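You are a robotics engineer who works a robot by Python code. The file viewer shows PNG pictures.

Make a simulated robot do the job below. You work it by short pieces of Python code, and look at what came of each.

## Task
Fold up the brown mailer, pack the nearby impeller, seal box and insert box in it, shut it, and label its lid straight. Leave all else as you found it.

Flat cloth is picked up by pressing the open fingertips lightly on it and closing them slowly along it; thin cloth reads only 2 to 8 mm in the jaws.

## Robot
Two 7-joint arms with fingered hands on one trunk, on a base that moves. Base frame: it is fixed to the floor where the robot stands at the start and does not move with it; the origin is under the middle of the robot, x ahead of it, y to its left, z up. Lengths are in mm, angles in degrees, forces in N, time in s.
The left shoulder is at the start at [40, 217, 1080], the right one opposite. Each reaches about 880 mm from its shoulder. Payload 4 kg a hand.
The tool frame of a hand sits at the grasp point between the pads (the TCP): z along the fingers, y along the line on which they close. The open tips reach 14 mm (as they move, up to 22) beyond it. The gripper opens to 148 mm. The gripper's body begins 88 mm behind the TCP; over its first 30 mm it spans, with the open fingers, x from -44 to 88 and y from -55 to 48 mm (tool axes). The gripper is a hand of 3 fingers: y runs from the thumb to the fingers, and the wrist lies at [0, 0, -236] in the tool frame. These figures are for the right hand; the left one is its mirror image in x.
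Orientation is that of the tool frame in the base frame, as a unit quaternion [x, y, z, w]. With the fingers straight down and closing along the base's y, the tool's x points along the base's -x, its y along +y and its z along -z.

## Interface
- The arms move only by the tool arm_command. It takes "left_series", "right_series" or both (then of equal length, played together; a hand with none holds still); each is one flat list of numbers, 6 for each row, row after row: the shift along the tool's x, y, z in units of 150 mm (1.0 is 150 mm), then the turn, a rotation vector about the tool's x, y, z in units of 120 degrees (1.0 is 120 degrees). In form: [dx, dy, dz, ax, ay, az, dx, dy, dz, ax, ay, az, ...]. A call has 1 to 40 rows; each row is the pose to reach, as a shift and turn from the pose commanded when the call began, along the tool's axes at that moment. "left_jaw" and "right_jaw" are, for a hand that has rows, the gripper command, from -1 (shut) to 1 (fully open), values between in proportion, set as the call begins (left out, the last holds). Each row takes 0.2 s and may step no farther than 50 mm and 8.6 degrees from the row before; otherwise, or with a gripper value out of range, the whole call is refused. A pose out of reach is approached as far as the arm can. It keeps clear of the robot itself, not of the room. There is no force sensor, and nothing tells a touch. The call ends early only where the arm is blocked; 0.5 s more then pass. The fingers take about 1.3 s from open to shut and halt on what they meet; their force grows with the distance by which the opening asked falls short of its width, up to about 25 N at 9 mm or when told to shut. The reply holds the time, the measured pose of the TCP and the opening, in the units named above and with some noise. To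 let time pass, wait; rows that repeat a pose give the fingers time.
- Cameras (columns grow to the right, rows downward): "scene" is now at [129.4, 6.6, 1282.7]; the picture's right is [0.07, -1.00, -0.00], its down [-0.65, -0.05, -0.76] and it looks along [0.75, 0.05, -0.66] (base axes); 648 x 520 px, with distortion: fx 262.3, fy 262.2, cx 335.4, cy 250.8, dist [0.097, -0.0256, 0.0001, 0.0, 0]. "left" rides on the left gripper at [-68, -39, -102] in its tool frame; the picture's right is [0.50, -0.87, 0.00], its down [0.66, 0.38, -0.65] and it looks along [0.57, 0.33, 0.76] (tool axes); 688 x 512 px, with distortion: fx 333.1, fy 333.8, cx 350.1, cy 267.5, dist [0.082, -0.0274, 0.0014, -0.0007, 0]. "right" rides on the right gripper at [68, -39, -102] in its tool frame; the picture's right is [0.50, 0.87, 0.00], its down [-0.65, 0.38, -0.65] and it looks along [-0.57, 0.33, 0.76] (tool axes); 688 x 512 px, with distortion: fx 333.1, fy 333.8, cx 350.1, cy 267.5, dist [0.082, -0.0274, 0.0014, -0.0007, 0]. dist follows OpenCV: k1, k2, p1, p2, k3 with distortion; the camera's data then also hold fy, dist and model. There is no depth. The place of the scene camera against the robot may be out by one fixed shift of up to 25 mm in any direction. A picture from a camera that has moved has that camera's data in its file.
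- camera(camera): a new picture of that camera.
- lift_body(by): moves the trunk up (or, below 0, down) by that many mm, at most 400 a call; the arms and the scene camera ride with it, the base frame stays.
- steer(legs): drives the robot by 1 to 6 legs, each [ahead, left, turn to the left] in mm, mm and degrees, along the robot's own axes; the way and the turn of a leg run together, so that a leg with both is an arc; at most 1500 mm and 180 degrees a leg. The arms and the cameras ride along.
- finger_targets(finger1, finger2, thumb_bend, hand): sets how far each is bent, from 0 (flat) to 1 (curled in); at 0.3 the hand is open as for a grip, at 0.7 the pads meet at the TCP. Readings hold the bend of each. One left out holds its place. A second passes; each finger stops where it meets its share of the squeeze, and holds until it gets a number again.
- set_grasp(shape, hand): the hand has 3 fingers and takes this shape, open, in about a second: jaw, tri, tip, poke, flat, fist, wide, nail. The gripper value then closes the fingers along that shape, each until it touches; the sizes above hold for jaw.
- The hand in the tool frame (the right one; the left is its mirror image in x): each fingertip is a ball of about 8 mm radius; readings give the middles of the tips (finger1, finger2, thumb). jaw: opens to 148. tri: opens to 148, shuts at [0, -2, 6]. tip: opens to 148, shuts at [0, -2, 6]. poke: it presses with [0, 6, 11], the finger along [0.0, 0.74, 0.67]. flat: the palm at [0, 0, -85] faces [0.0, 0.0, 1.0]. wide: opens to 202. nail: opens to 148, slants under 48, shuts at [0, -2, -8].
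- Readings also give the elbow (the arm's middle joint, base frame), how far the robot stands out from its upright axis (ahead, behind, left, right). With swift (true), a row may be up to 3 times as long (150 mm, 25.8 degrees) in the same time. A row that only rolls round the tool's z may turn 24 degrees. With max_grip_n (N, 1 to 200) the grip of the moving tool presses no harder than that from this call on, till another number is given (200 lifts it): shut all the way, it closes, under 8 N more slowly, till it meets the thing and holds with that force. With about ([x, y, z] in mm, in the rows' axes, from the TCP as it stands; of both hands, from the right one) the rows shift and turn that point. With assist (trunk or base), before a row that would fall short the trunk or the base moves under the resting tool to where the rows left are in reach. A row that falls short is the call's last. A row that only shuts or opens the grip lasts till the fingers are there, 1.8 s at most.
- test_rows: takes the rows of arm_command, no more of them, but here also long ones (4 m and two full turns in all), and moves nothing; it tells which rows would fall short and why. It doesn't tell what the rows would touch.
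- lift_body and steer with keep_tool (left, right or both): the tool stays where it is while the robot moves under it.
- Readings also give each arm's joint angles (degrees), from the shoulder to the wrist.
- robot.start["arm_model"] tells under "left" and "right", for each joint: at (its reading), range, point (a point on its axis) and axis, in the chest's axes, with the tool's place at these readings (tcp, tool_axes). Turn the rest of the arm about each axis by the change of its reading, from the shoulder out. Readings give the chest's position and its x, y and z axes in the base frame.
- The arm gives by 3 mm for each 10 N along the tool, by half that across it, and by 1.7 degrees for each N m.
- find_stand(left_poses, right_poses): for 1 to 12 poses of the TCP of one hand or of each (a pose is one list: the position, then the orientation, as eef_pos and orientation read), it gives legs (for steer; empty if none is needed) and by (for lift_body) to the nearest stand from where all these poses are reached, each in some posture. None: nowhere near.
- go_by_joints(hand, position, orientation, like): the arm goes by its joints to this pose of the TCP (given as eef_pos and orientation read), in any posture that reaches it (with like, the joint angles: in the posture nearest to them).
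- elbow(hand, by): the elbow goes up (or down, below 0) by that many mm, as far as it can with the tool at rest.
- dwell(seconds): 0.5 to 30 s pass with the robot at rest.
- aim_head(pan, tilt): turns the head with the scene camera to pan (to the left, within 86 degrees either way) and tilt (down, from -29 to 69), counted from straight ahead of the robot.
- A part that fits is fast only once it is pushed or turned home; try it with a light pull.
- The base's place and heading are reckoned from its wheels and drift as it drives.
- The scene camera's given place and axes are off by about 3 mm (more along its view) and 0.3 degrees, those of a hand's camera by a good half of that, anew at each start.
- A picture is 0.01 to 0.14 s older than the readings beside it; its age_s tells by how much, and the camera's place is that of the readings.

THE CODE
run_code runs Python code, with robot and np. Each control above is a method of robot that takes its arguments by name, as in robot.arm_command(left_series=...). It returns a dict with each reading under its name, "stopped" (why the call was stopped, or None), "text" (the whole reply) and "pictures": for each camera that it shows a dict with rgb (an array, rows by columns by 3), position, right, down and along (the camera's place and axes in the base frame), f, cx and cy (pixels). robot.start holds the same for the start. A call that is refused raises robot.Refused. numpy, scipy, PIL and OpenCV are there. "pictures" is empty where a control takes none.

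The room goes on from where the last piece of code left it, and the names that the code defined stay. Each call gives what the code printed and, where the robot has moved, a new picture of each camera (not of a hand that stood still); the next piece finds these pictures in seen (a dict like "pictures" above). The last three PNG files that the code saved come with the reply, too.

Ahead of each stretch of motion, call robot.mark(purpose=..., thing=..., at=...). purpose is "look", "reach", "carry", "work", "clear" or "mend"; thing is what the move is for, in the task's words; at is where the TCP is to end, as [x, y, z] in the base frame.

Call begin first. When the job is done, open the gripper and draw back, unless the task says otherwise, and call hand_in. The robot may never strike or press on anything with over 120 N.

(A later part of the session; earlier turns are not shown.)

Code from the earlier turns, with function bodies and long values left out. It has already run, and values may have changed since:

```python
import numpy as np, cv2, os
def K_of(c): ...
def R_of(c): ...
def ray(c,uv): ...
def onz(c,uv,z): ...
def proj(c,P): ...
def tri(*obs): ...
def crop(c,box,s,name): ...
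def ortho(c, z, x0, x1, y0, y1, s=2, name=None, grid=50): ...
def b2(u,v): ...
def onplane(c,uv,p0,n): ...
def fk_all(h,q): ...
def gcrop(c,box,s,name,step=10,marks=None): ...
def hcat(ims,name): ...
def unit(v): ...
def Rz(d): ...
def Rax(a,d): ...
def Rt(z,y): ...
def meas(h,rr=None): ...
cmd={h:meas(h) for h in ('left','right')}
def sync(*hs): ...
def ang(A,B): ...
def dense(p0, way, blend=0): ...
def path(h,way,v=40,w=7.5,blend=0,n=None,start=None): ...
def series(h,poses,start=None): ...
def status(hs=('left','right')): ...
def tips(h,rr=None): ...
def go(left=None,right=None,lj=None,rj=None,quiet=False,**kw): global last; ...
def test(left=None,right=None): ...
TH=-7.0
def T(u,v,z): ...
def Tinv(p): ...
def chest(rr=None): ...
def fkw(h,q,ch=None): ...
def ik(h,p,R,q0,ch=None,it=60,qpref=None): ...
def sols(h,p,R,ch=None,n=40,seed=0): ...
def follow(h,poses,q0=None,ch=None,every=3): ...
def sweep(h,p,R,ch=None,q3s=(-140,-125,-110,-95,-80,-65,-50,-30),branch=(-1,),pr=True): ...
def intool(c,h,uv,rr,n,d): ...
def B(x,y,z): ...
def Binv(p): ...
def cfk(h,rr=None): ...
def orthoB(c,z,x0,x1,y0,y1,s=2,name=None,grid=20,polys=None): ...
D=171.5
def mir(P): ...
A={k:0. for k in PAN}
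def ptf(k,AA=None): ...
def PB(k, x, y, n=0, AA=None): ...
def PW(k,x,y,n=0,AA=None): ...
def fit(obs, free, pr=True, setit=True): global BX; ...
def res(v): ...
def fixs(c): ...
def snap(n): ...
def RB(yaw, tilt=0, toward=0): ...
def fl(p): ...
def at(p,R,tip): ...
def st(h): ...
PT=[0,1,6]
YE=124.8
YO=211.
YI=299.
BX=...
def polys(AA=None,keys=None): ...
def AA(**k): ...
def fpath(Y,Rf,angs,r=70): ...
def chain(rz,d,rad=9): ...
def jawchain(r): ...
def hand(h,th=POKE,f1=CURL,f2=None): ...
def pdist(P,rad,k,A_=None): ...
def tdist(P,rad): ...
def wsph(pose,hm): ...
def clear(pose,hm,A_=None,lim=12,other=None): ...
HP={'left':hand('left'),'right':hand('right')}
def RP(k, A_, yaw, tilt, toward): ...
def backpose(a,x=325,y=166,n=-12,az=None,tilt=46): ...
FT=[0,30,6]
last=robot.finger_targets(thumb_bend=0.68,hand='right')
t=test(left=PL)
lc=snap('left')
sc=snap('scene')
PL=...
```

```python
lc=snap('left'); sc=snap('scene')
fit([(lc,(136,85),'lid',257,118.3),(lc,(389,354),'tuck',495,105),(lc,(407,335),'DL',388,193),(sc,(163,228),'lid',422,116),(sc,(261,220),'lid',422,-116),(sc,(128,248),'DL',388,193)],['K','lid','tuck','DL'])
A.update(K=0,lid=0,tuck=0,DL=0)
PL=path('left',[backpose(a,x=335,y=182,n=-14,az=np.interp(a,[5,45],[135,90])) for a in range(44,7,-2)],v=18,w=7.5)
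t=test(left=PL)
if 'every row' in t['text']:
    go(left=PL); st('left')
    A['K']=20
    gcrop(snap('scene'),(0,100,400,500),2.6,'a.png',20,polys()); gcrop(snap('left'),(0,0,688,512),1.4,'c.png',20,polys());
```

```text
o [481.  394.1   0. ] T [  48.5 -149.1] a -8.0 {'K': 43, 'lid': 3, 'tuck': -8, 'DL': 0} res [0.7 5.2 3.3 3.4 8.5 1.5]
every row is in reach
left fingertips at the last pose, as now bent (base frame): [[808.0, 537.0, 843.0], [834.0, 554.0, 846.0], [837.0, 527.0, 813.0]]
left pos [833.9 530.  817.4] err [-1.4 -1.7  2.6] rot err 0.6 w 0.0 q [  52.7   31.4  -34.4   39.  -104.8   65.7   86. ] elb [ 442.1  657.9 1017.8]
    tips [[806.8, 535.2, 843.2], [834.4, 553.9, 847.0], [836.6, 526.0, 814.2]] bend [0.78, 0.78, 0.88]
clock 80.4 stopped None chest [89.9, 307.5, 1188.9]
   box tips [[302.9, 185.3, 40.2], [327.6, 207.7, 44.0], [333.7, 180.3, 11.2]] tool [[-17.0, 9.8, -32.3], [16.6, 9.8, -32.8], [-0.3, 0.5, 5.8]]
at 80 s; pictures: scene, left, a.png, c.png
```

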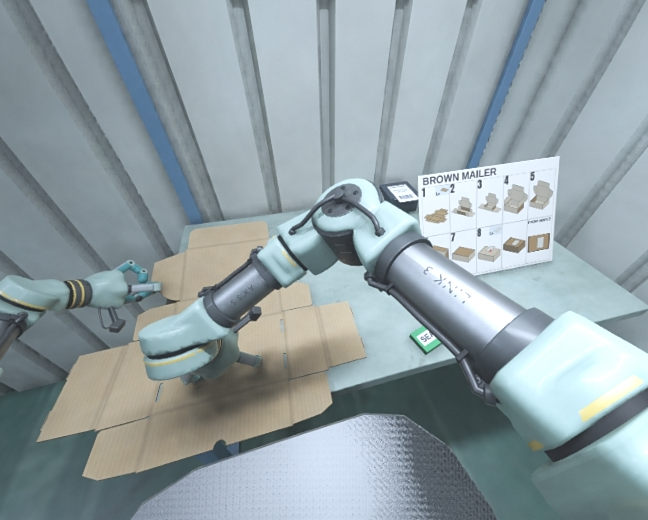

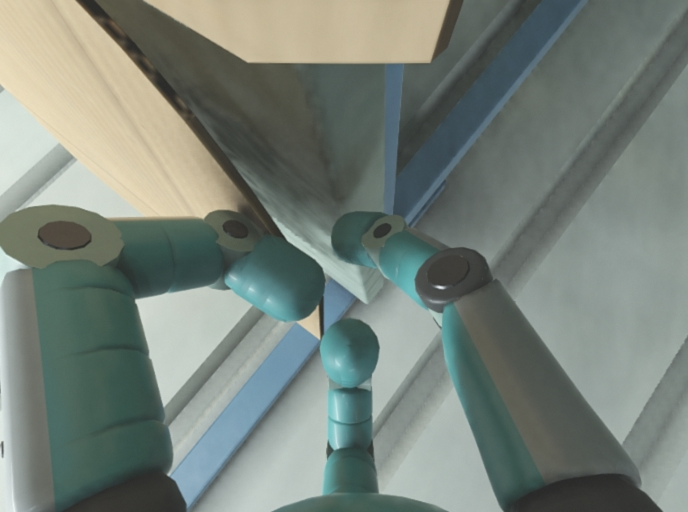

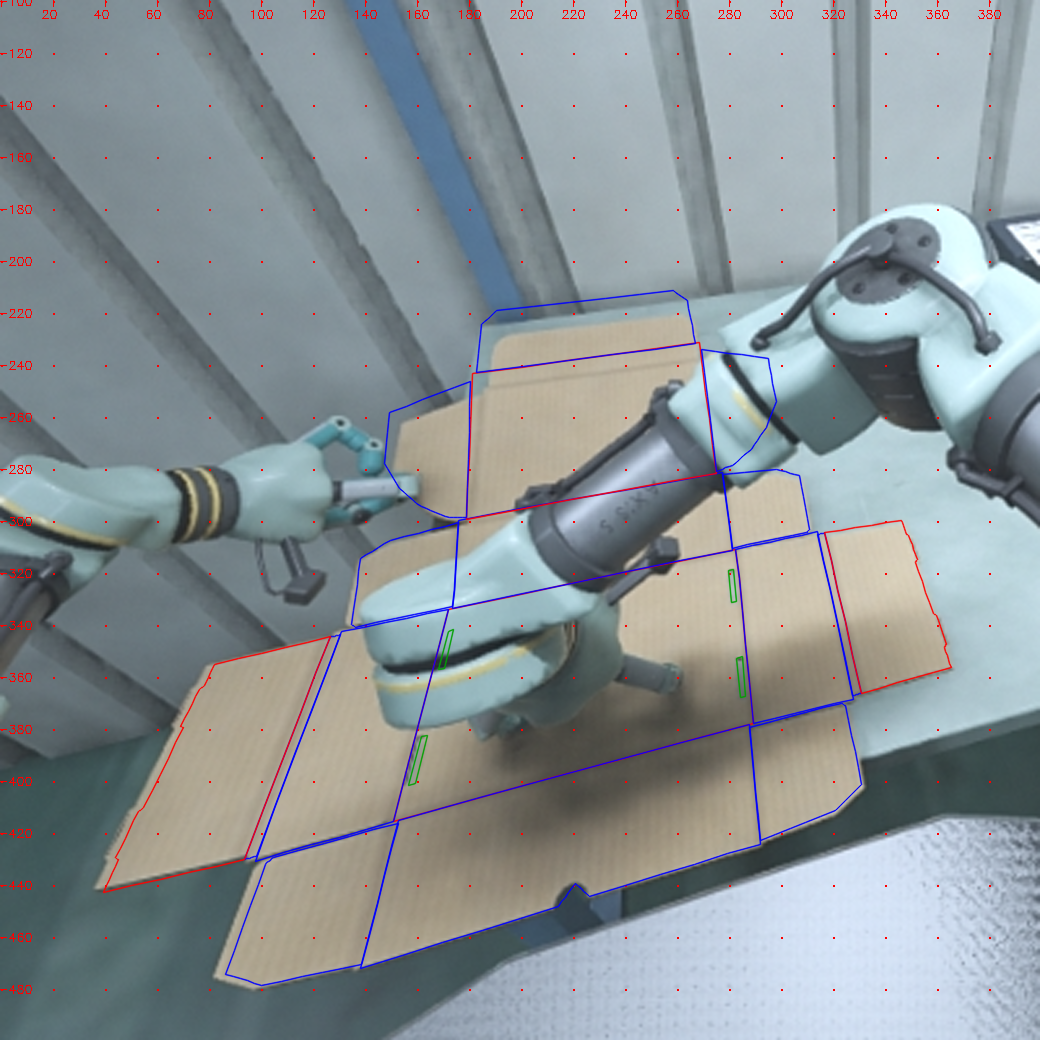

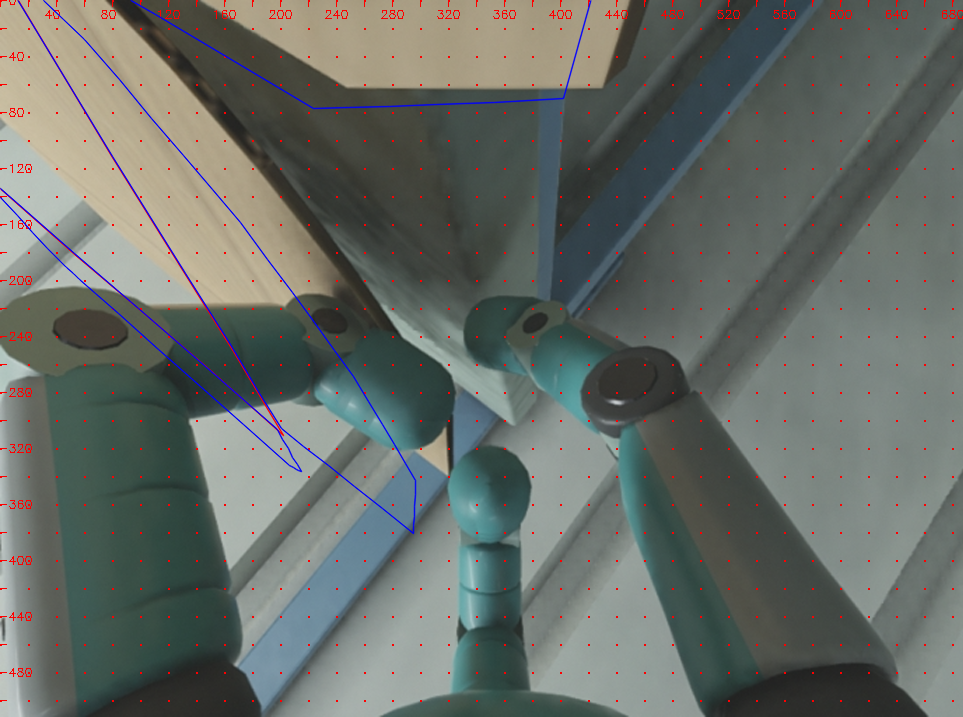

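```python
robot.mark(purpose="clear",thing="brown mailer's lid",at=fl(B(200,270,900)))
pl,Rl=cmd['left']
PL=path('left',[(pl+Rz(BX['a'])@np.array([-15,45,25]),Rl),at(B(170,290,900),RB(210,46,120),PT)],v=35,blend=16)
go(left=PL)
A['K']=30; sc=snap('scene')
gcrop(sc,(100,170,330,350),4.5,'a.png',10,polys(keys=['K','lid','tuck','DL','KL']));
```

```text
left pos [687.4 661.8 903.8] err [-0.6 -0.3  0.4] rot err 0.4 w 0.0 q [ 43.5  59.7 -33.4  67.6 -99.3  90.1  83.7] elb [ 343.3  803.  1064.6]
    tips [[665.5, 670.9, 933.2], [696.6, 683.7, 933.5], [688.8, 657.5, 900.2]] bend [0.78, 0.78, 0.88]
clock 82.8 stopped None chest [89.4, 309.7, 1190.7]
at 83 s; pictures: scene, left, a.png
```

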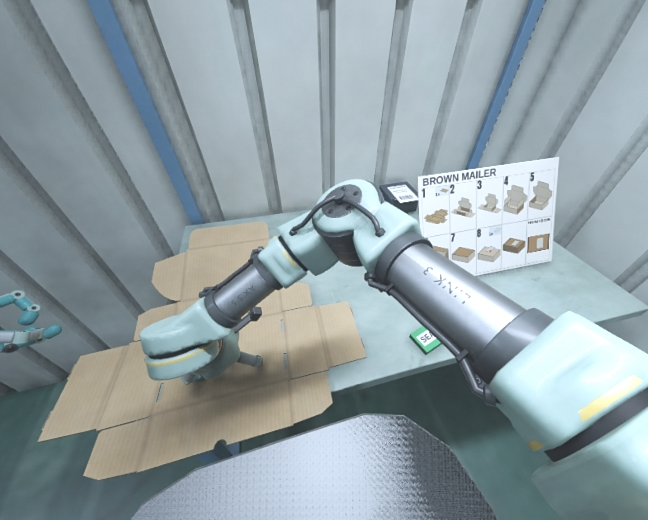

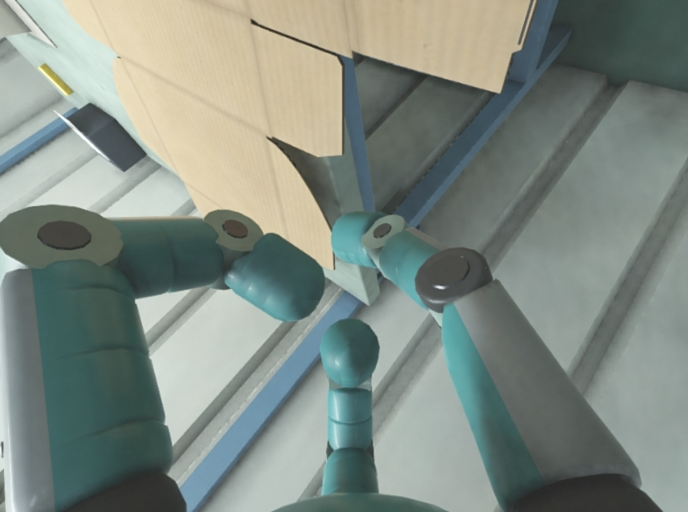

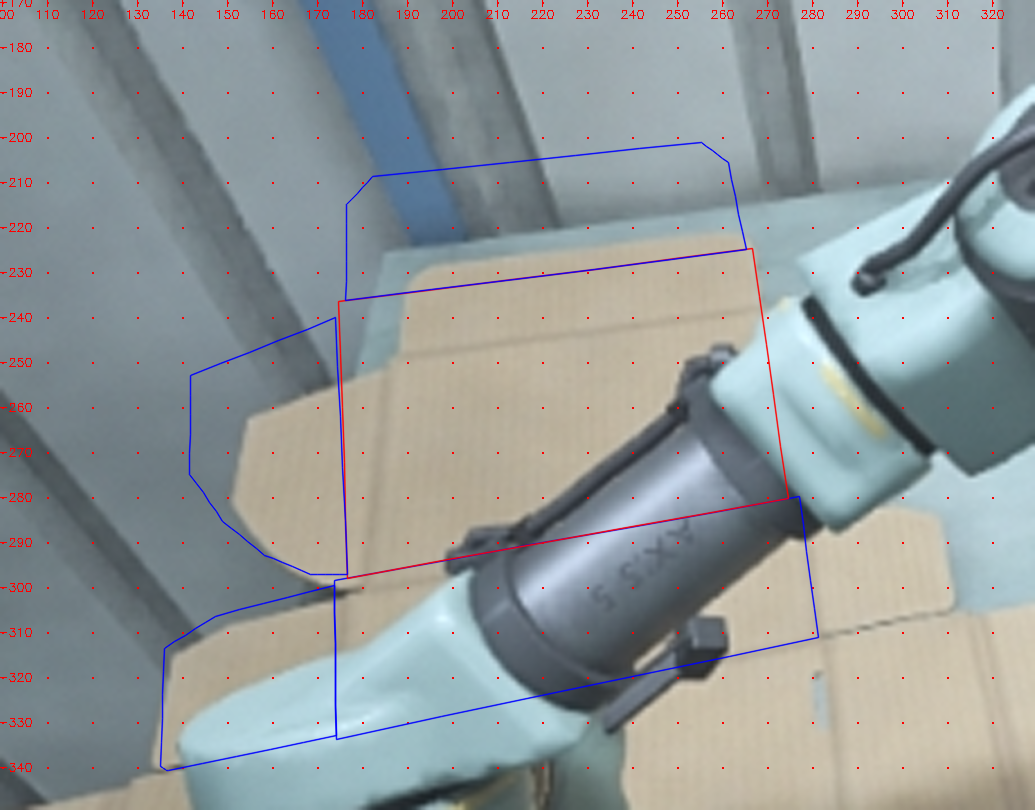

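```python
lc=snap('left'); lc_y3=lc; A['K']=13
fit([(lc,(268,137),'lid',257,118.3),(lc,(342,155),'KL',D+65,203.6),(lc,(252,21),'base',D+1,YE),(lc,(501,92),'IL',D-5,YI),(sc,(189,248),'lid',422,116),(sc,(154.5,262),'DL',388,193),(sc,(366,357),'IR',5,-YI)],['x','y','a','K','lid'])
def chs(dx=0,dy=0,dz=0):
    c,C=chest(); return c+Rz(TH)@np.array([dx,dy,dz]),C
def fpose(a,Y=75,r=68,az=122,tilt=46,n=-12): return at(PW('F',-r,Y,n,AA(F=a)),RB(az+90,tilt,az),PT)
for dx in (-50,-90):
    print(dx)
    q=np.array(last['left_joint angles'])
    P=path('left',[at(B(-95,130,850),fpose(0)[1],PT),at(B(-98,125,785),fpose(0)[1],PT),fpose(0,n=-17)]+[fpose(a) for a in range(10,170,10)])
    follow('left',P,ch=chs(dx),every=3)
hold=(at(B(108,-55,811),RB(90),FT),hand('right',jawchain(10),jawchain(60)))
for a in (0,20,45,90,120,145,165): print(a,clear(fpose(a),HP['left'],AA(F=a),other=hold),'|',clear(*hold,AA(F=a),lim=10))
```

```text
o [482.3 393.9   0. ] T [  49.9 -149.1] a -8.4 {'K': 15, 'lid': -2} res [0.6 1.1 1.6 1.3 2.5 2.8 1.3]
-50
0 [652.1 646.7 897.1] q [  46.   56.  -35.   65. -102.   89.   86.] e 0 0 elb [ 309.  796. 1055.] wr [ 588.  804. 1061.]
3 [544.4 600.6 878.1] q [ 18.  67. -23.  99. -97.  69. 108.] e 0 0 elb [ 214.  846. 1050.] wr [ 479.  757. 1042.]
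6 [436.8 554.5 859. ] q [ -10.   76.  -13.  123. -100.   45.  130.] e 0 0 elb [ 154.  875. 1088.] wr [ 369.  710. 1023.]
9 [408.7 519.3 788.8] q [ -10.   65.  -22.  123. -116.   43.  135.] e 0 0 elb [ 138.  852. 1026.] wr [341. 675. 953.]
12 [448.7 479.  860.3] q [   7.   62.  -24.  128. -124.   60.  145.] e 0 0 elb [ 188.  836. 1014.] wr [ 381.  634. 1024.]
15 [550.4 464.  841. ] q [  25.   51.  -33.  107. -121.   67.  132.] e 0 0 elb [258. 784. 981.] wr [ 482.  619. 1005.]
-90
0 [652.1 646.7 897.1] q [  55.   49.  -39.   51. -105.   93.   78.] e 0 0 elb [ 311.  768. 1064.] wr [ 588.  804. 1061.]
3 [544.4 600.6 878.1] q [  28.   61.  -27.   91. -101.   75.  105.] e 0 0 elb [ 209.  829. 1035.] wr [ 479.  757. 1042.]
6 [436.8 554.5 859. ] q [   3.   69.  -18.  117. -104.   56.  126.] e 0 0 elb [ 136.  862. 1050.] wr [ 369.  710. 1023.]
9 [408.7 519.3 788.8] q [  -1.   61.  -24.  117. -115.   50.  130.] e 0 0 elb [ 122.  841. 1003.] wr [341. 675. 953.]
12 [448.7 479.  860.3] q [  15.   58.  -28.  121. -122.   64.  140.] e 0 0 elb [ 176.  823. 1000.] wr [ 381.  634. 1024.]
15 [550.4 464.  841. ] q [  31.   47.  -35.   99. -120.   69.  127.] e 0 0 elb [246. 767. 979.] wr [ 482.  619. 1005.]
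0 thumb-F -5, thumb-FL 7, thumb-table 5 | thumb-base 0, thumb-table 3, f1-base 0, f1-table 3, f2-base 0, f2-table 3
20 thumb-F 0, thumb-FL 10, f2-F 12 | thumb-base 0, thumb-table 3, f1-base 0, f1-table 3, f2-base 0, f2-table 3
45 thumb-F 1, f2-F 7 | thumb-base 0, thumb-table 3, f1-base 0, f1-table 3, f2-base 0, f2-table 3
90 thumb-F 1, f2-F 10 | thumb-base 0, thumb-table 3, f1-base 0, f1-table 3, f2-base 0, f2-table 3
120 thumb-F 1 | thumb-base 0, thumb-table 3, f1-base 0, f1-table 3, f2-base 0, f2-table 3
145 thumb-F 1 | thumb-base 0, thumb-table 3, f1-base 0, f1-table 3, f2-base 0, f2-table 3
165 thumb-F 1 | thumb-base 0, thumb-table 3, f1-base 0, f1-table 3, f2-base 0, f2-table 3
at 83 s; pictures: none, as the robot has not moved
```

```python
Rf=fpose(0)[1]
PL=path('left',[at(B(-92,125,860),Rf,PT),at(B(-100,122,784),Rf,PT),at(B(-68,72,784),Rf,PT)],v=42,blend=14)
pr,Rr=cmd['right']
PR=path('right',[(pr+[0,0,22],Rr),at(B(110,-55,828),RB(90),FT),at(B(110,-55,806),RB(90),FT)],n=len(PL),blend=10)
arc=path('left',[fpose(a,Y=72,n=-14 if a<30 else -12) for a in range(3,166,3)],v=18,start=PL[-1])
for p in PL[-5:]: print(clear(p,HP['left']))
t=test(left=PL+arc,right=PR)
if 'every row' in t['text']:
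    robot.mark(purpose="reach",thing="brown mailer's front wall",at=fl(PL[-1][0]))
    go(left=PL,right=PR); st('left'); st('right')
    gcrop(snap('left'),(0,0,688,512),1.4,'c.png',20,polys());
```

```text
thumb-F 8, thumb-FL 10
thumb-F 9, f2-F 7, f2-FL 6
thumb-F 1, thumb-FL 9, thumb-table 5, f1-F 10, f2-F 6, f2-table 9
every row is in reach
left fingertips at the last pose, as now bent (base frame): [[529.0, 469.0, 866.0], [559.0, 483.0, 867.0], [553.0, 457.0, 833.0]]
right fingertips at the last pose, as now bent (base frame): [[576.0, 271.0, 807.0], [592.0, 375.0, 807.0], [624.0, 318.0, 806.0]]
left pos [423.4 479.9 789.9] err [-0.1  0.3  2.5] rot err 0.3 w 0.0 q [ -17.8   59.3  -16.2  130.6 -129.2   49.1  140.3] elb [159.6 827.1 997.6]
    tips [[401.3, 488.3, 819.4], [432.0, 502.0, 819.6], [424.9, 475.6, 786.2]] bend [0.77, 0.78, 0.88]
right pos [613.3 320.3 816.6] err [0.5 1.2 4.6] rot err 0.2 w 51.3 q [  84.3   -4.4 -109.1   64.7 -111.3   83.7   46.7] elb [ 464.1   97.7 1145.6]
    tips [[574.7, 273.4, 811.0], [591.0, 375.6, 811.9], [623.6, 318.7, 811.7]] bend [0.42, 0.42, 0.68]
clock 85.8 stopped None chest [88.9, 308.9, 1191.2]
   box tips [[-93.9, 81.6, 16.4], [-65.5, 99.6, 16.6], [-68.7, 72.5, -16.8]] tool [[-17.0, 9.8, -32.3], [16.6, 9.8, -32.8], [-0.3, 0.5, 5.8]]
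   box tips [[109.0, -105.7, 8.0], [110.1, -2.2, 8.9], [150.7, -53.8, 8.7]] tool [[51.9, 31.5, 5.6], [-51.6, 30.0, 4.7], [0.1, -10.4, 4.9]]
at 86 s; pictures: scene, right, left, c.png
```

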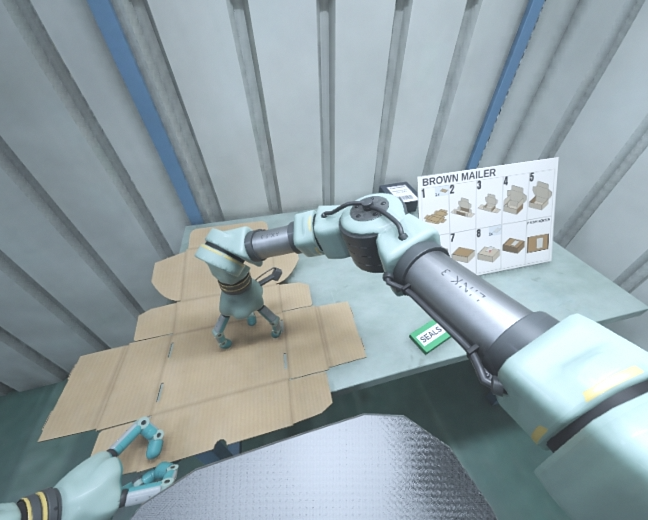

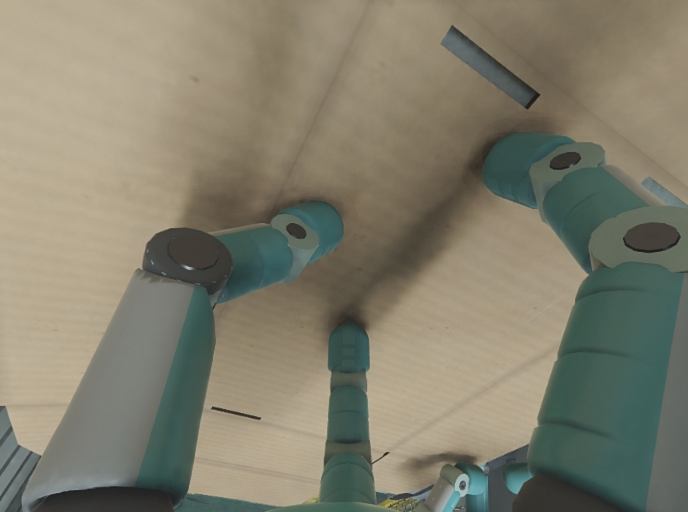

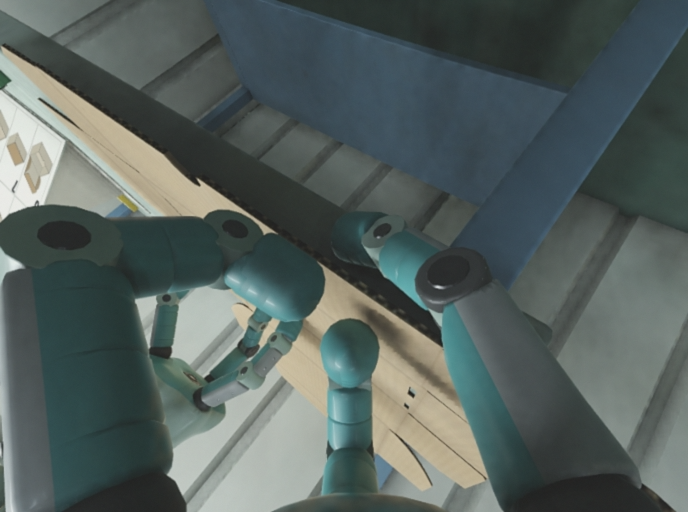

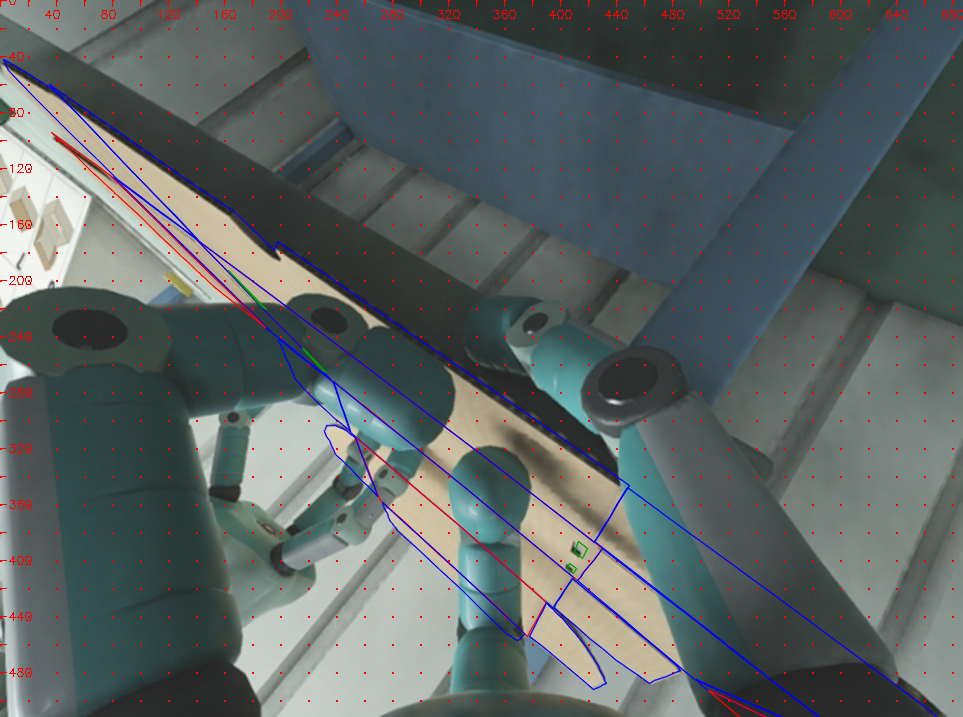

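```python
robot.mark(purpose="work",thing="brown mailer's front wall",at=fl(fpose(165,Y=72)[0]))
go(left=path('left',[fpose(a,Y=72,n=-14 if a<30 else -12) for a in range(3,133,3)],v=20)); st('left'); st('right')
A['F']=131
gcrop(snap('scene'),(40,230,400,500),3,'a.png',20,polys());
```

```text
left pos [523.1 464.2 869.7] err [-3.9 -0.2  4.7] rot err 0.5 w 0.0 q [  10.8   57.6  -21.5  126.1 -124.5   68.   140.8] elb [253.1 809.5 994.8]
    tips [[501.1, 472.7, 899.2], [531.8, 486.4, 899.4], [525.8, 458.2, 871.8]] bend [0.77, 0.78, 0.94]
clock 88.2 stopped None chest [88.5, 308.3, 1188.3]
   box tips [[7.1, 80.7, 96.2], [35.5, 98.7, 96.4], [33.6, 70.0, 68.8]] tool [[-17.0, 9.8, -32.3], [16.6, 9.8, -32.8], [0.1, 6.0, 3.3]]
   box tips [[112.3, -103.9, 9.2], [109.6, -2.0, 8.5], [152.7, -53.4, 8.5]] tool [[50.3, 27.6, 4.6], [-51.6, 30.0, 4.7], [-0.1, -12.9, 4.9]]
at 88 s; pictures: scene, left, a.png
```

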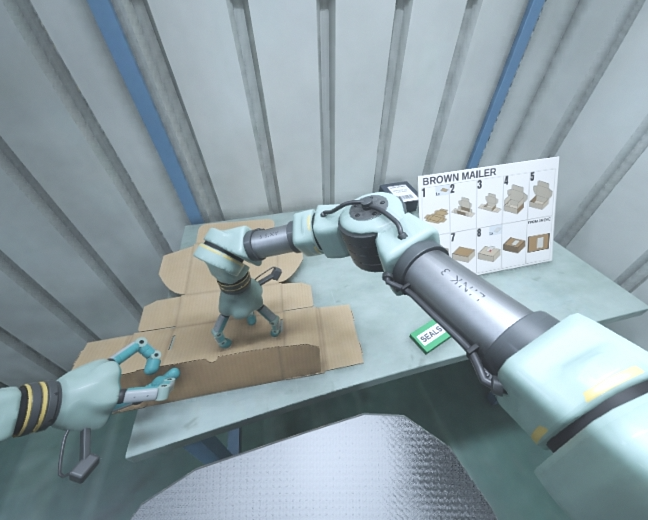

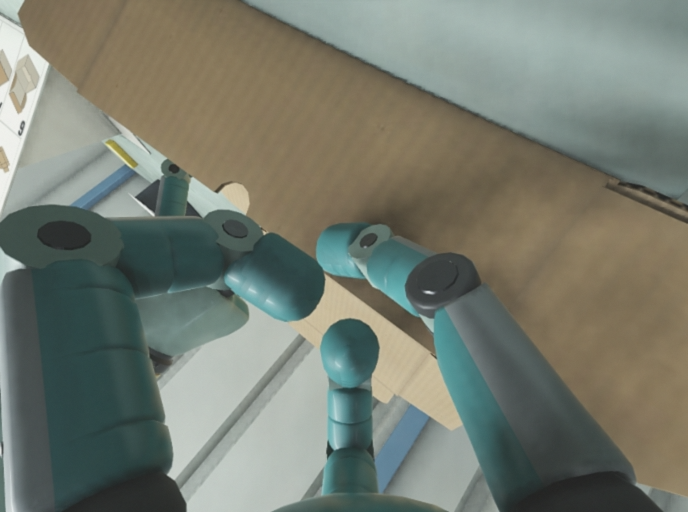

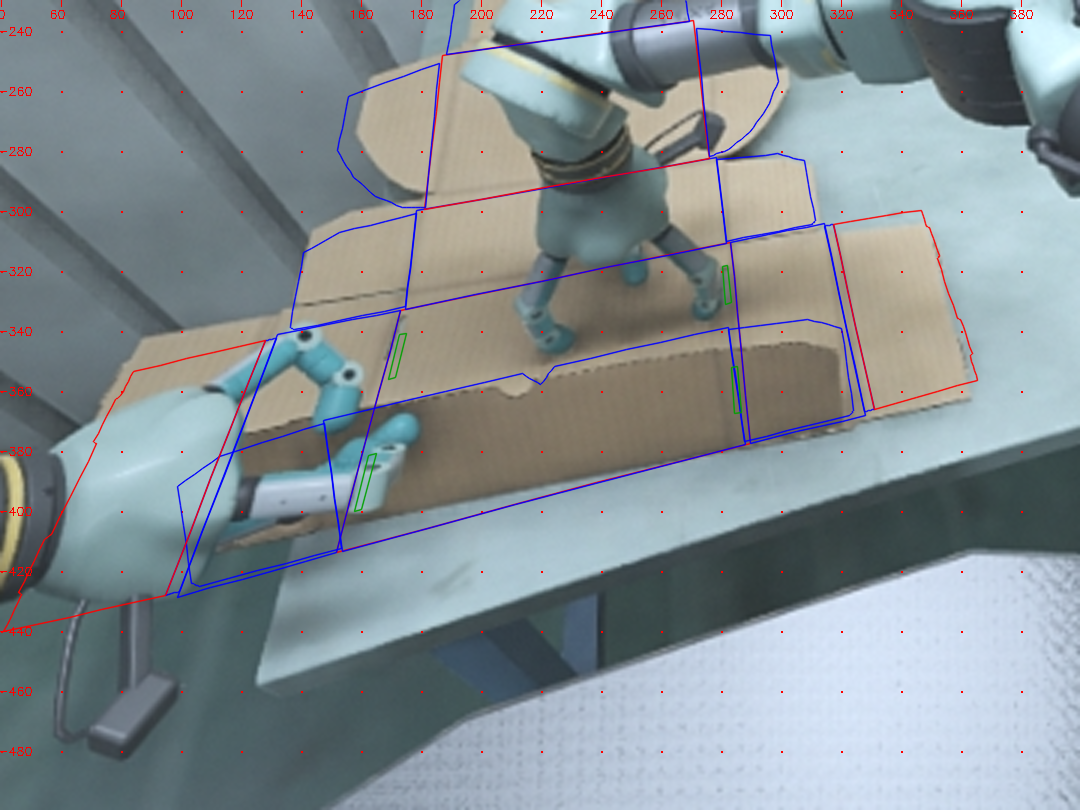

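```python
lc=snap('left'); sc=snap('scene'); rc=snap('right')
hcat([gcrop(sc,(200,290,380,400),4,None),gcrop(rc,(0,0,688,512),0.9,None,40)],'a.png')
fit([(sc,(363,362.5),'IR',5,-YI),(sc,(353,304),'IR',D-5,-YI),(sc,(87,342),'IL',D-5,YI),(sc,(282,347),'F',-83,-YE),(sc,(211,361),'F',-73,0),(lc,(607,186),'base',-1,YE),(lc,(75,89),'F',-83,-YE),(lc,(17,17),'FR',-64,-203.6),(lc,(434,352),'F',-83,YE)],['x','y','a','F'])
gcrop(sc,(40,230,400,500),3,'b.png',20,polys()); gcrop(lc,(0,0,688,512),1.4,'c.png',20,polys());
```

```text
o [491.9 399.4   0. ] T [  58.7 -142.5] a -12.4 {'F': 113} res [ 2.4 10.3  9.6  5.5  6.5  6.8  2.8  7.2  8.8]
at 88 s; pictures: a.png, b.png, c.png
```

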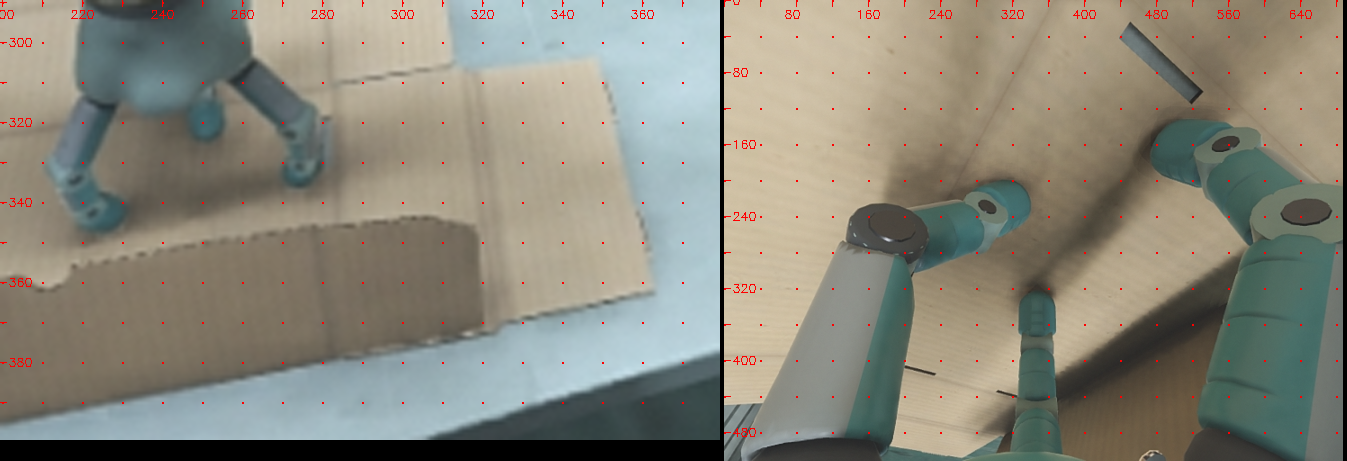

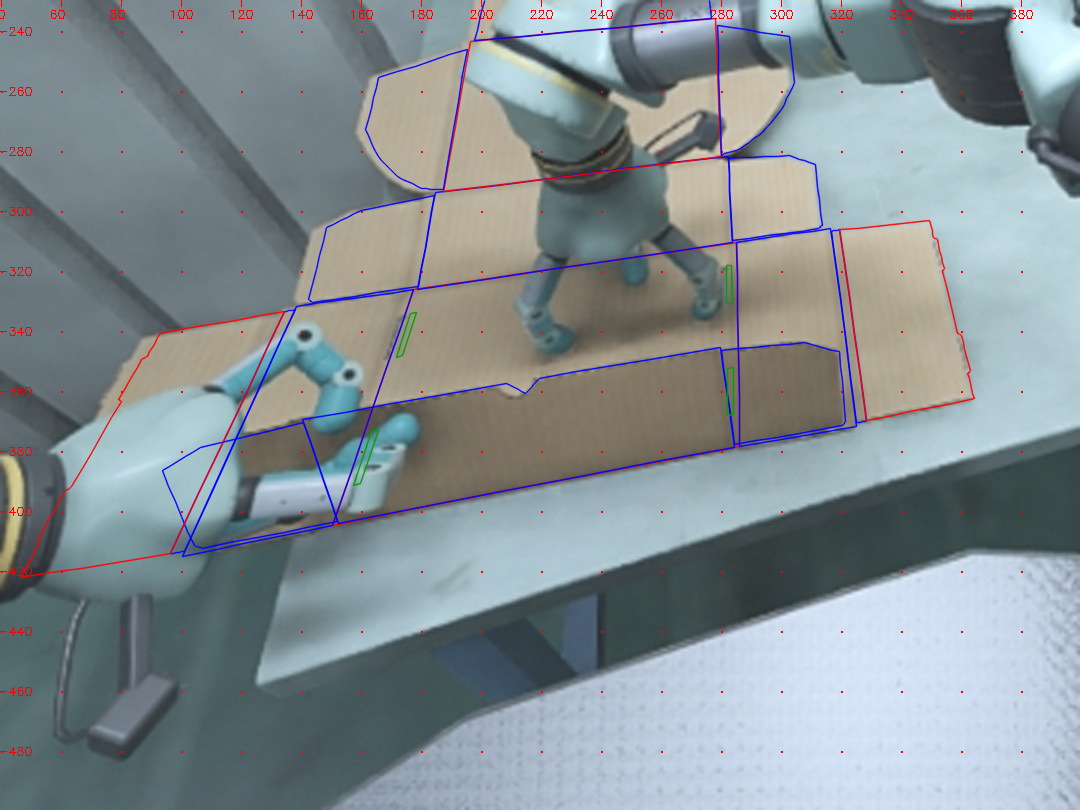

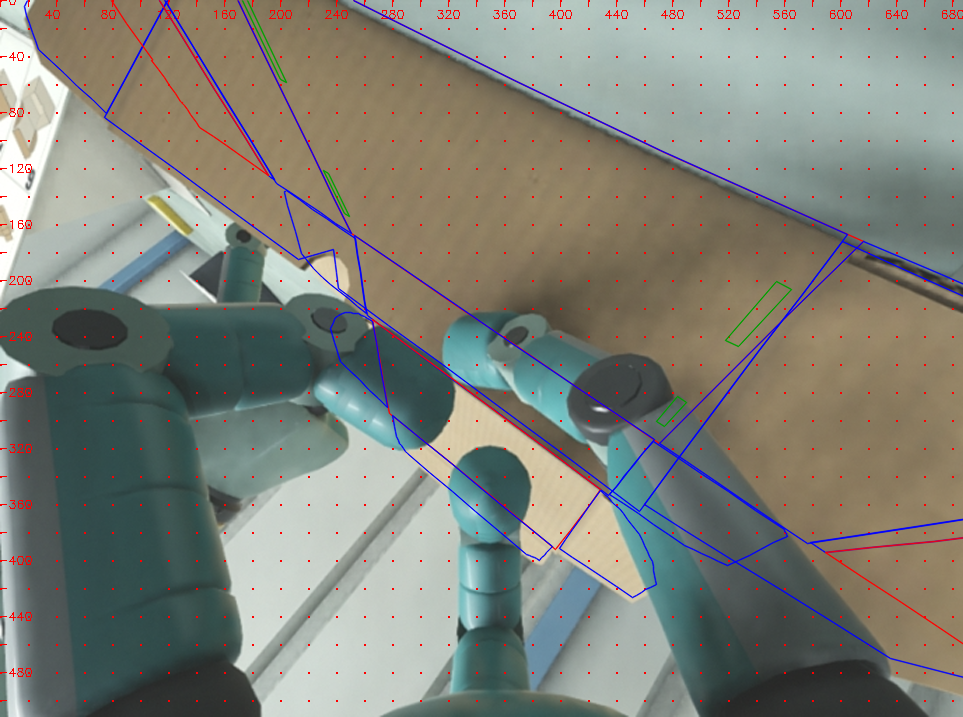

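```python
robot.mark(purpose="clear",thing="brown mailer's front wall",at=fl(fpose(25,Y=72)[0]))
go(left=path('left',[fpose(a,Y=72,r=70) for a in range(110,28,-3)],v=22)); st('left')
A['F']=55; lc=snap('left'); sc=snap('scene'); rc=snap('right')
gcrop(sc,(40,230,400,500),3,'a.png',20,polys()); gcrop(lc,(0,0,688,512),1.4,'c.png',20,polys());
```

```text
left pos [438.8 491.6 830.8] err [-1.4  2.7  0.9] rot err 0.5 w 0.0 q [ -14.    65.2  -12.9  132.1 -119.2   52.5  135.7] elb [ 184.1  844.6 1029.3]
    tips [[417.2, 501.5, 860.2], [448.8, 513.0, 860.7], [440.5, 488.2, 826.1]] bend [0.77, 0.78, 0.89]
clock 90.0 stopped None chest [88.0, 308.2, 1188.6]
   box tips [[-94.9, 83.6, 57.2], [-66.5, 101.6, 57.7], [-69.2, 75.7, 23.1]] tool [[-17.0, 9.8, -32.3], [16.6, 9.8, -32.8], [0.5, -0.8, 6.0]]
at 90 s; pictures: scene, left, a.png, c.png
```

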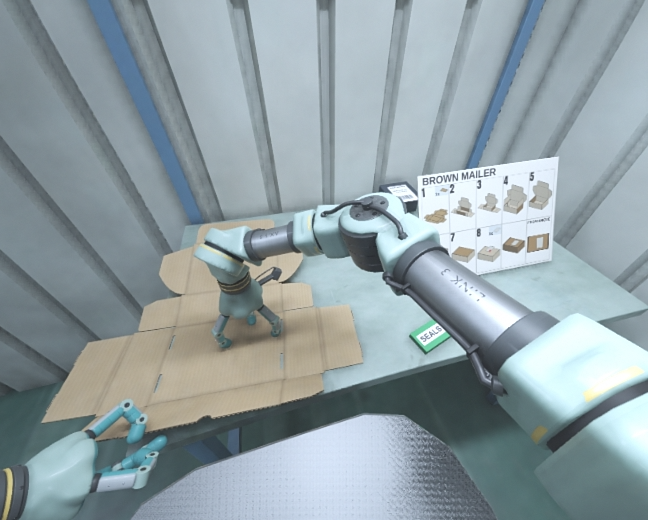

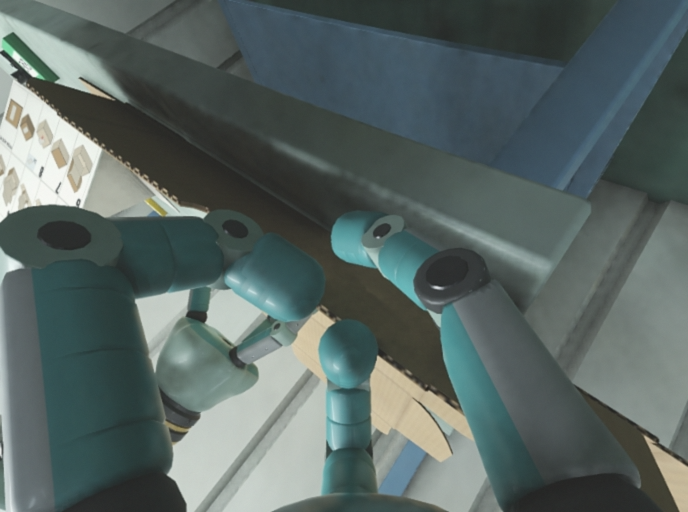

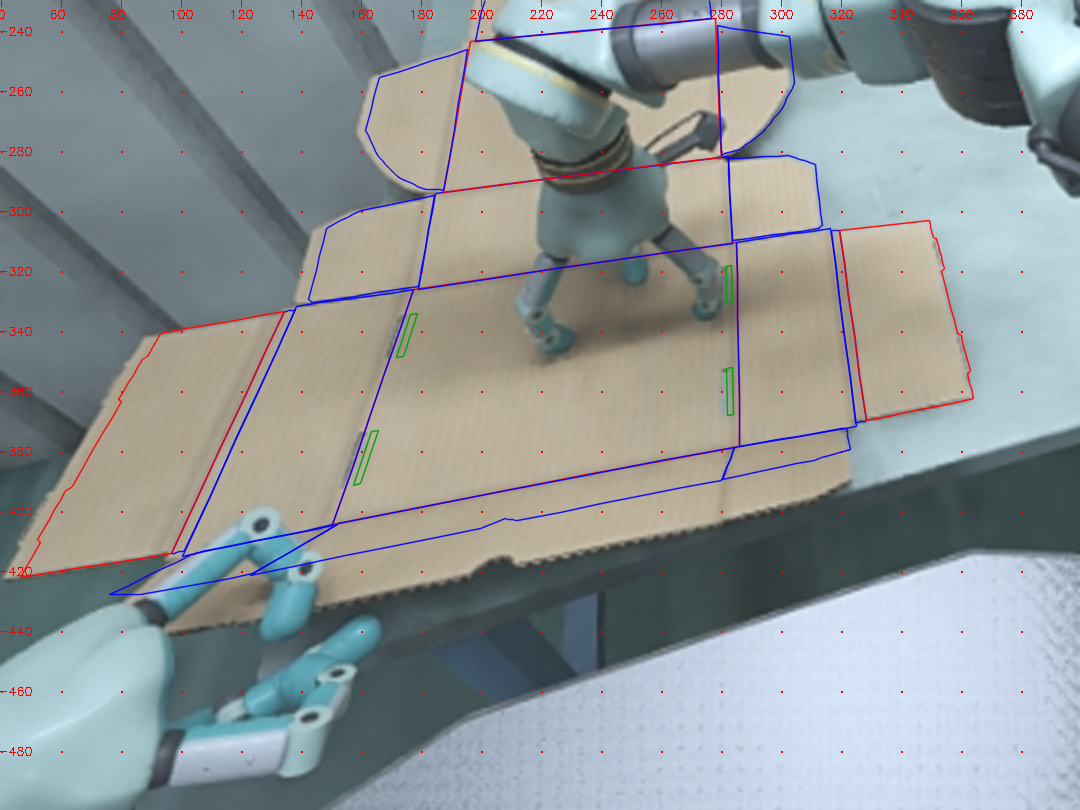

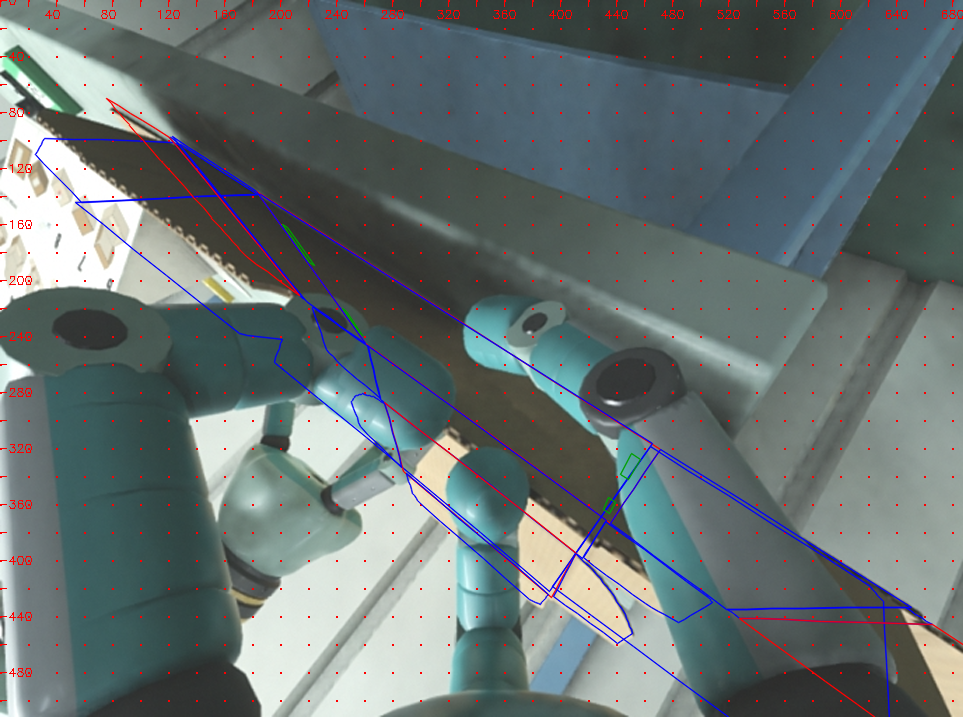

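```python
A['F']=38; print(clear(meas('left'),HP['left'],A,lim=20))
pl,Rl=cmd['left']
PL=path('left',[(pl+Rz(BX['a'])@np.array([-22,12,18]),Rl),(pl+Rz(BX['a'])@np.array([-25,40,45]),Rl)],v=25)
t=test(left=PL)
if 'every row' in t['text']:
    go(left=PL)
    A['F']=45; lc=snap('left'); sc=snap('scene'); rc=snap('right')
    gcrop(sc,(40,230,400,500),3,'a.png',20,polys()); gcrop(lc,(0,0,688,512),1.4,'c.png',20,polys());
```

```text
thumb-F 12, thumb-table 19, f2-F -1, f2-FL 16
every row is in reach
left fingertips at the last pose, as now bent (base frame): [[402.0, 544.0, 905.0], [433.0, 556.0, 906.0], [425.0, 531.0, 871.0]]
left pos [423.8 533.3 876.4] err [-0.6 -0.   1.5] rot err 0.5 w 0.0 q [ -40.8   75.7   14.4  135.  -102.6   44.8  130.4] elb [ 161.6  875.8 1108.6]
    tips [[402.2, 543.2, 905.8], [434.1, 554.2, 906.2], [425.1, 528.9, 872.0]] bend [0.77, 0.78, 0.89]
clock 91.1 stopped None chest [88.2, 308.4, 1188.2]
at 91 s; pictures: scene, left, a.png, c.png
```

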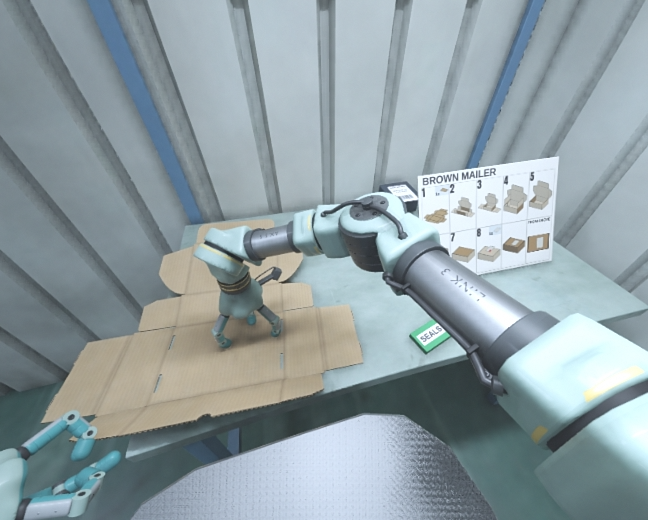

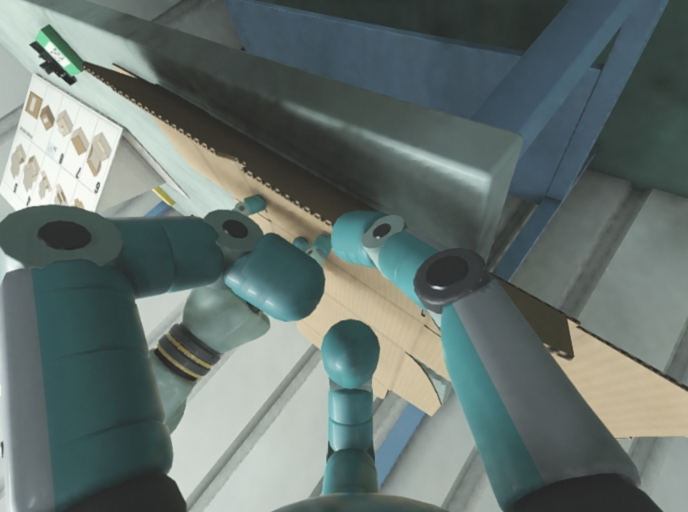

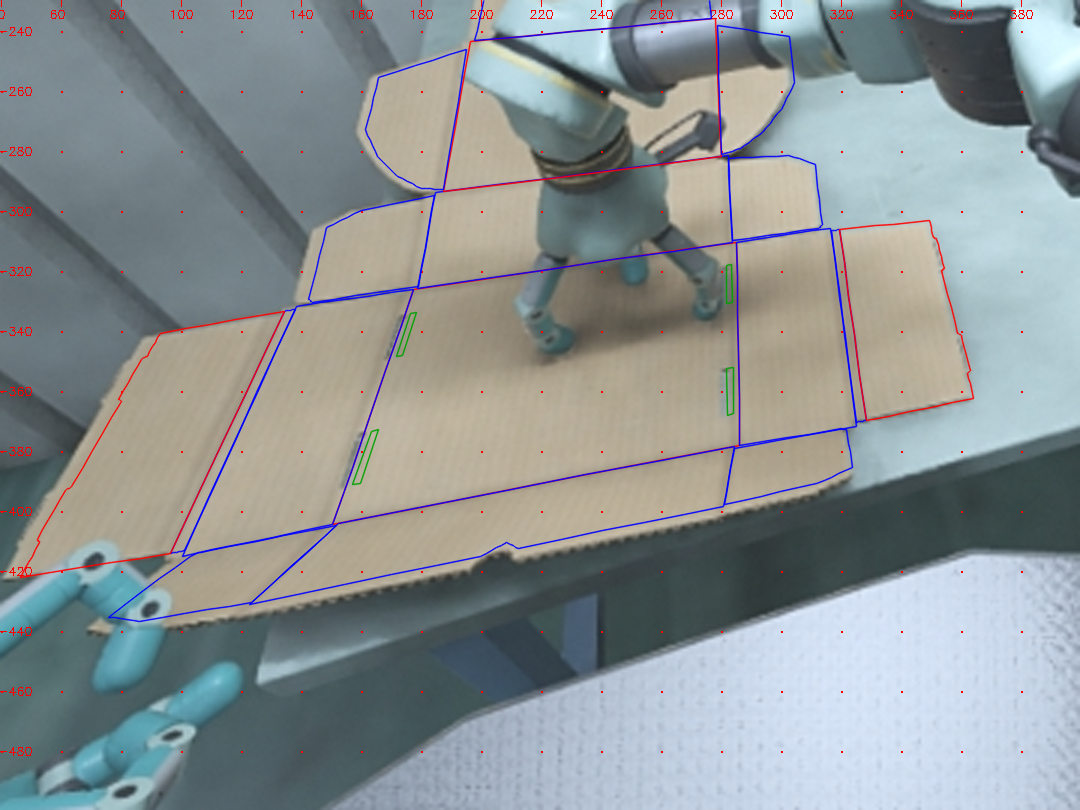

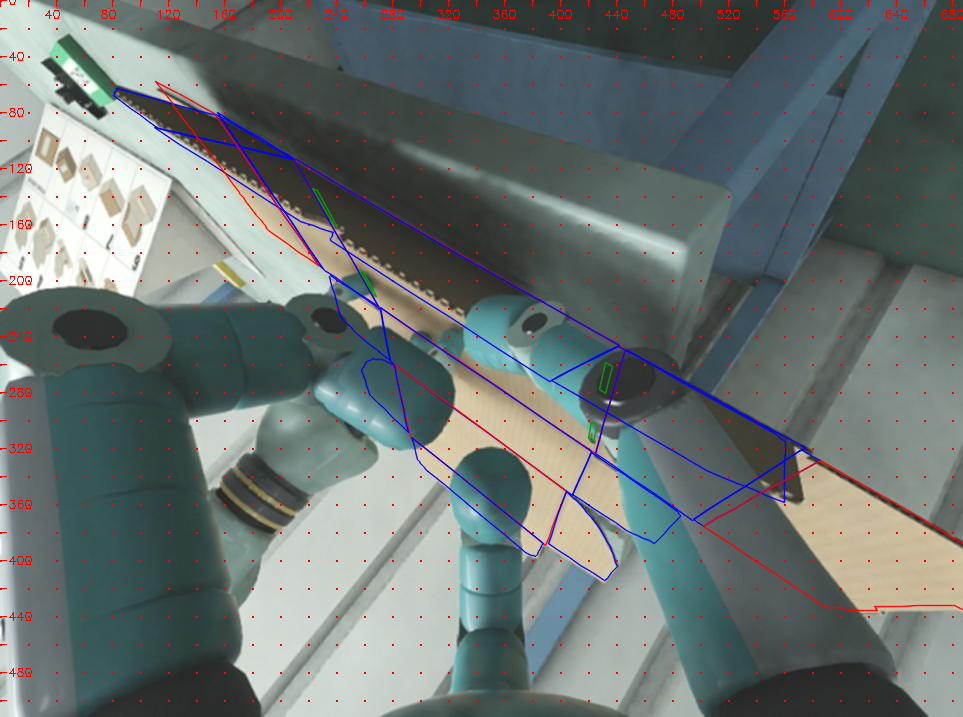

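```python
fit([(sc,(363,362.5),'IR',5,-YI),(sc,(349,304),'IR',D-5,-YI),(sc,(41,422),'IL',5,YI),(sc,(87,342),'IL',D-5,YI),(sc,(69,440),'FL',-64,203.6),(sc,(322.5,389),'FR',-64,-203.6),(lc,(571,357),'FL',-64,203.6),(lc,(433,415),'DL',388,193),(lc,(579,327),'OL',-1,YO)],['x','y','a','F','K'])
robot.mark(purpose="work",thing="brown mailer's front wall",at=fl(fpose(112,Y=50)[0]))
PL=path('left',[fpose(30,Y=75,r=92),fpose(36,Y=60,r=66)]+[fpose(a,Y=50,r=68) for a in range(42,114,3)],v=26,blend=10)
t=test(left=PL)
if 'every row' in t['text']:
    go(left=PL); st('left')
    last=robot.dwell(seconds=15); st('left')
    A['F']=112; lc=snap('left'); sc=snap('scene'); rc=snap('right')
    gcrop(sc,(40,230,400,500),3,'a.png',20,polys());
```

```text
o [491.2 404.    0. ] T [  57.4 -138. ] a -12.5 {'F': 42, 'K': 15} res [2.7 3.1 3.9 5.9 3.5 1.7 2.1 1.3 3.3]
every row is in reach
left fingertips at the last pose, as now bent (base frame): [[490.0, 465.0, 905.0], [522.0, 477.0, 905.0], [513.0, 451.0, 871.0]]
left pos [510.2 454.3 876.8] err [-3.  -0.4  2.6] rot err 0.2 w 0.0 q [  13.4   59.1  -24.7  127.4 -121.8   67.9  139. ] elb [ 259.3  813.4 1004.4]
    tips [[488.8, 464.1, 906.4], [520.7, 475.2, 906.6], [511.4, 449.9, 872.3]] bend [0.77, 0.78, 0.89]
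clock 93.1 stopped None chest [90.8, 308.5, 1189.0]
   box tips [[-15.4, 58.1, 103.4], [13.4, 75.8, 103.6], [9.9, 49.1, 69.3]] tool [[-17.0, 9.8, -32.3], [16.8, 10.1, -32.4], [-0.3, 0.0, 6.4]]
   box tips [[-15.9, 58.4, 103.3], [12.9, 76.1, 103.5], [9.4, 49.2, 69.4]] tool [[-17.0, 9.8, -32.3], [16.8, 10.1, -32.4], [-0.3, 0.0, 6.4]]
at 108 s; pictures: scene, left, a.png
```

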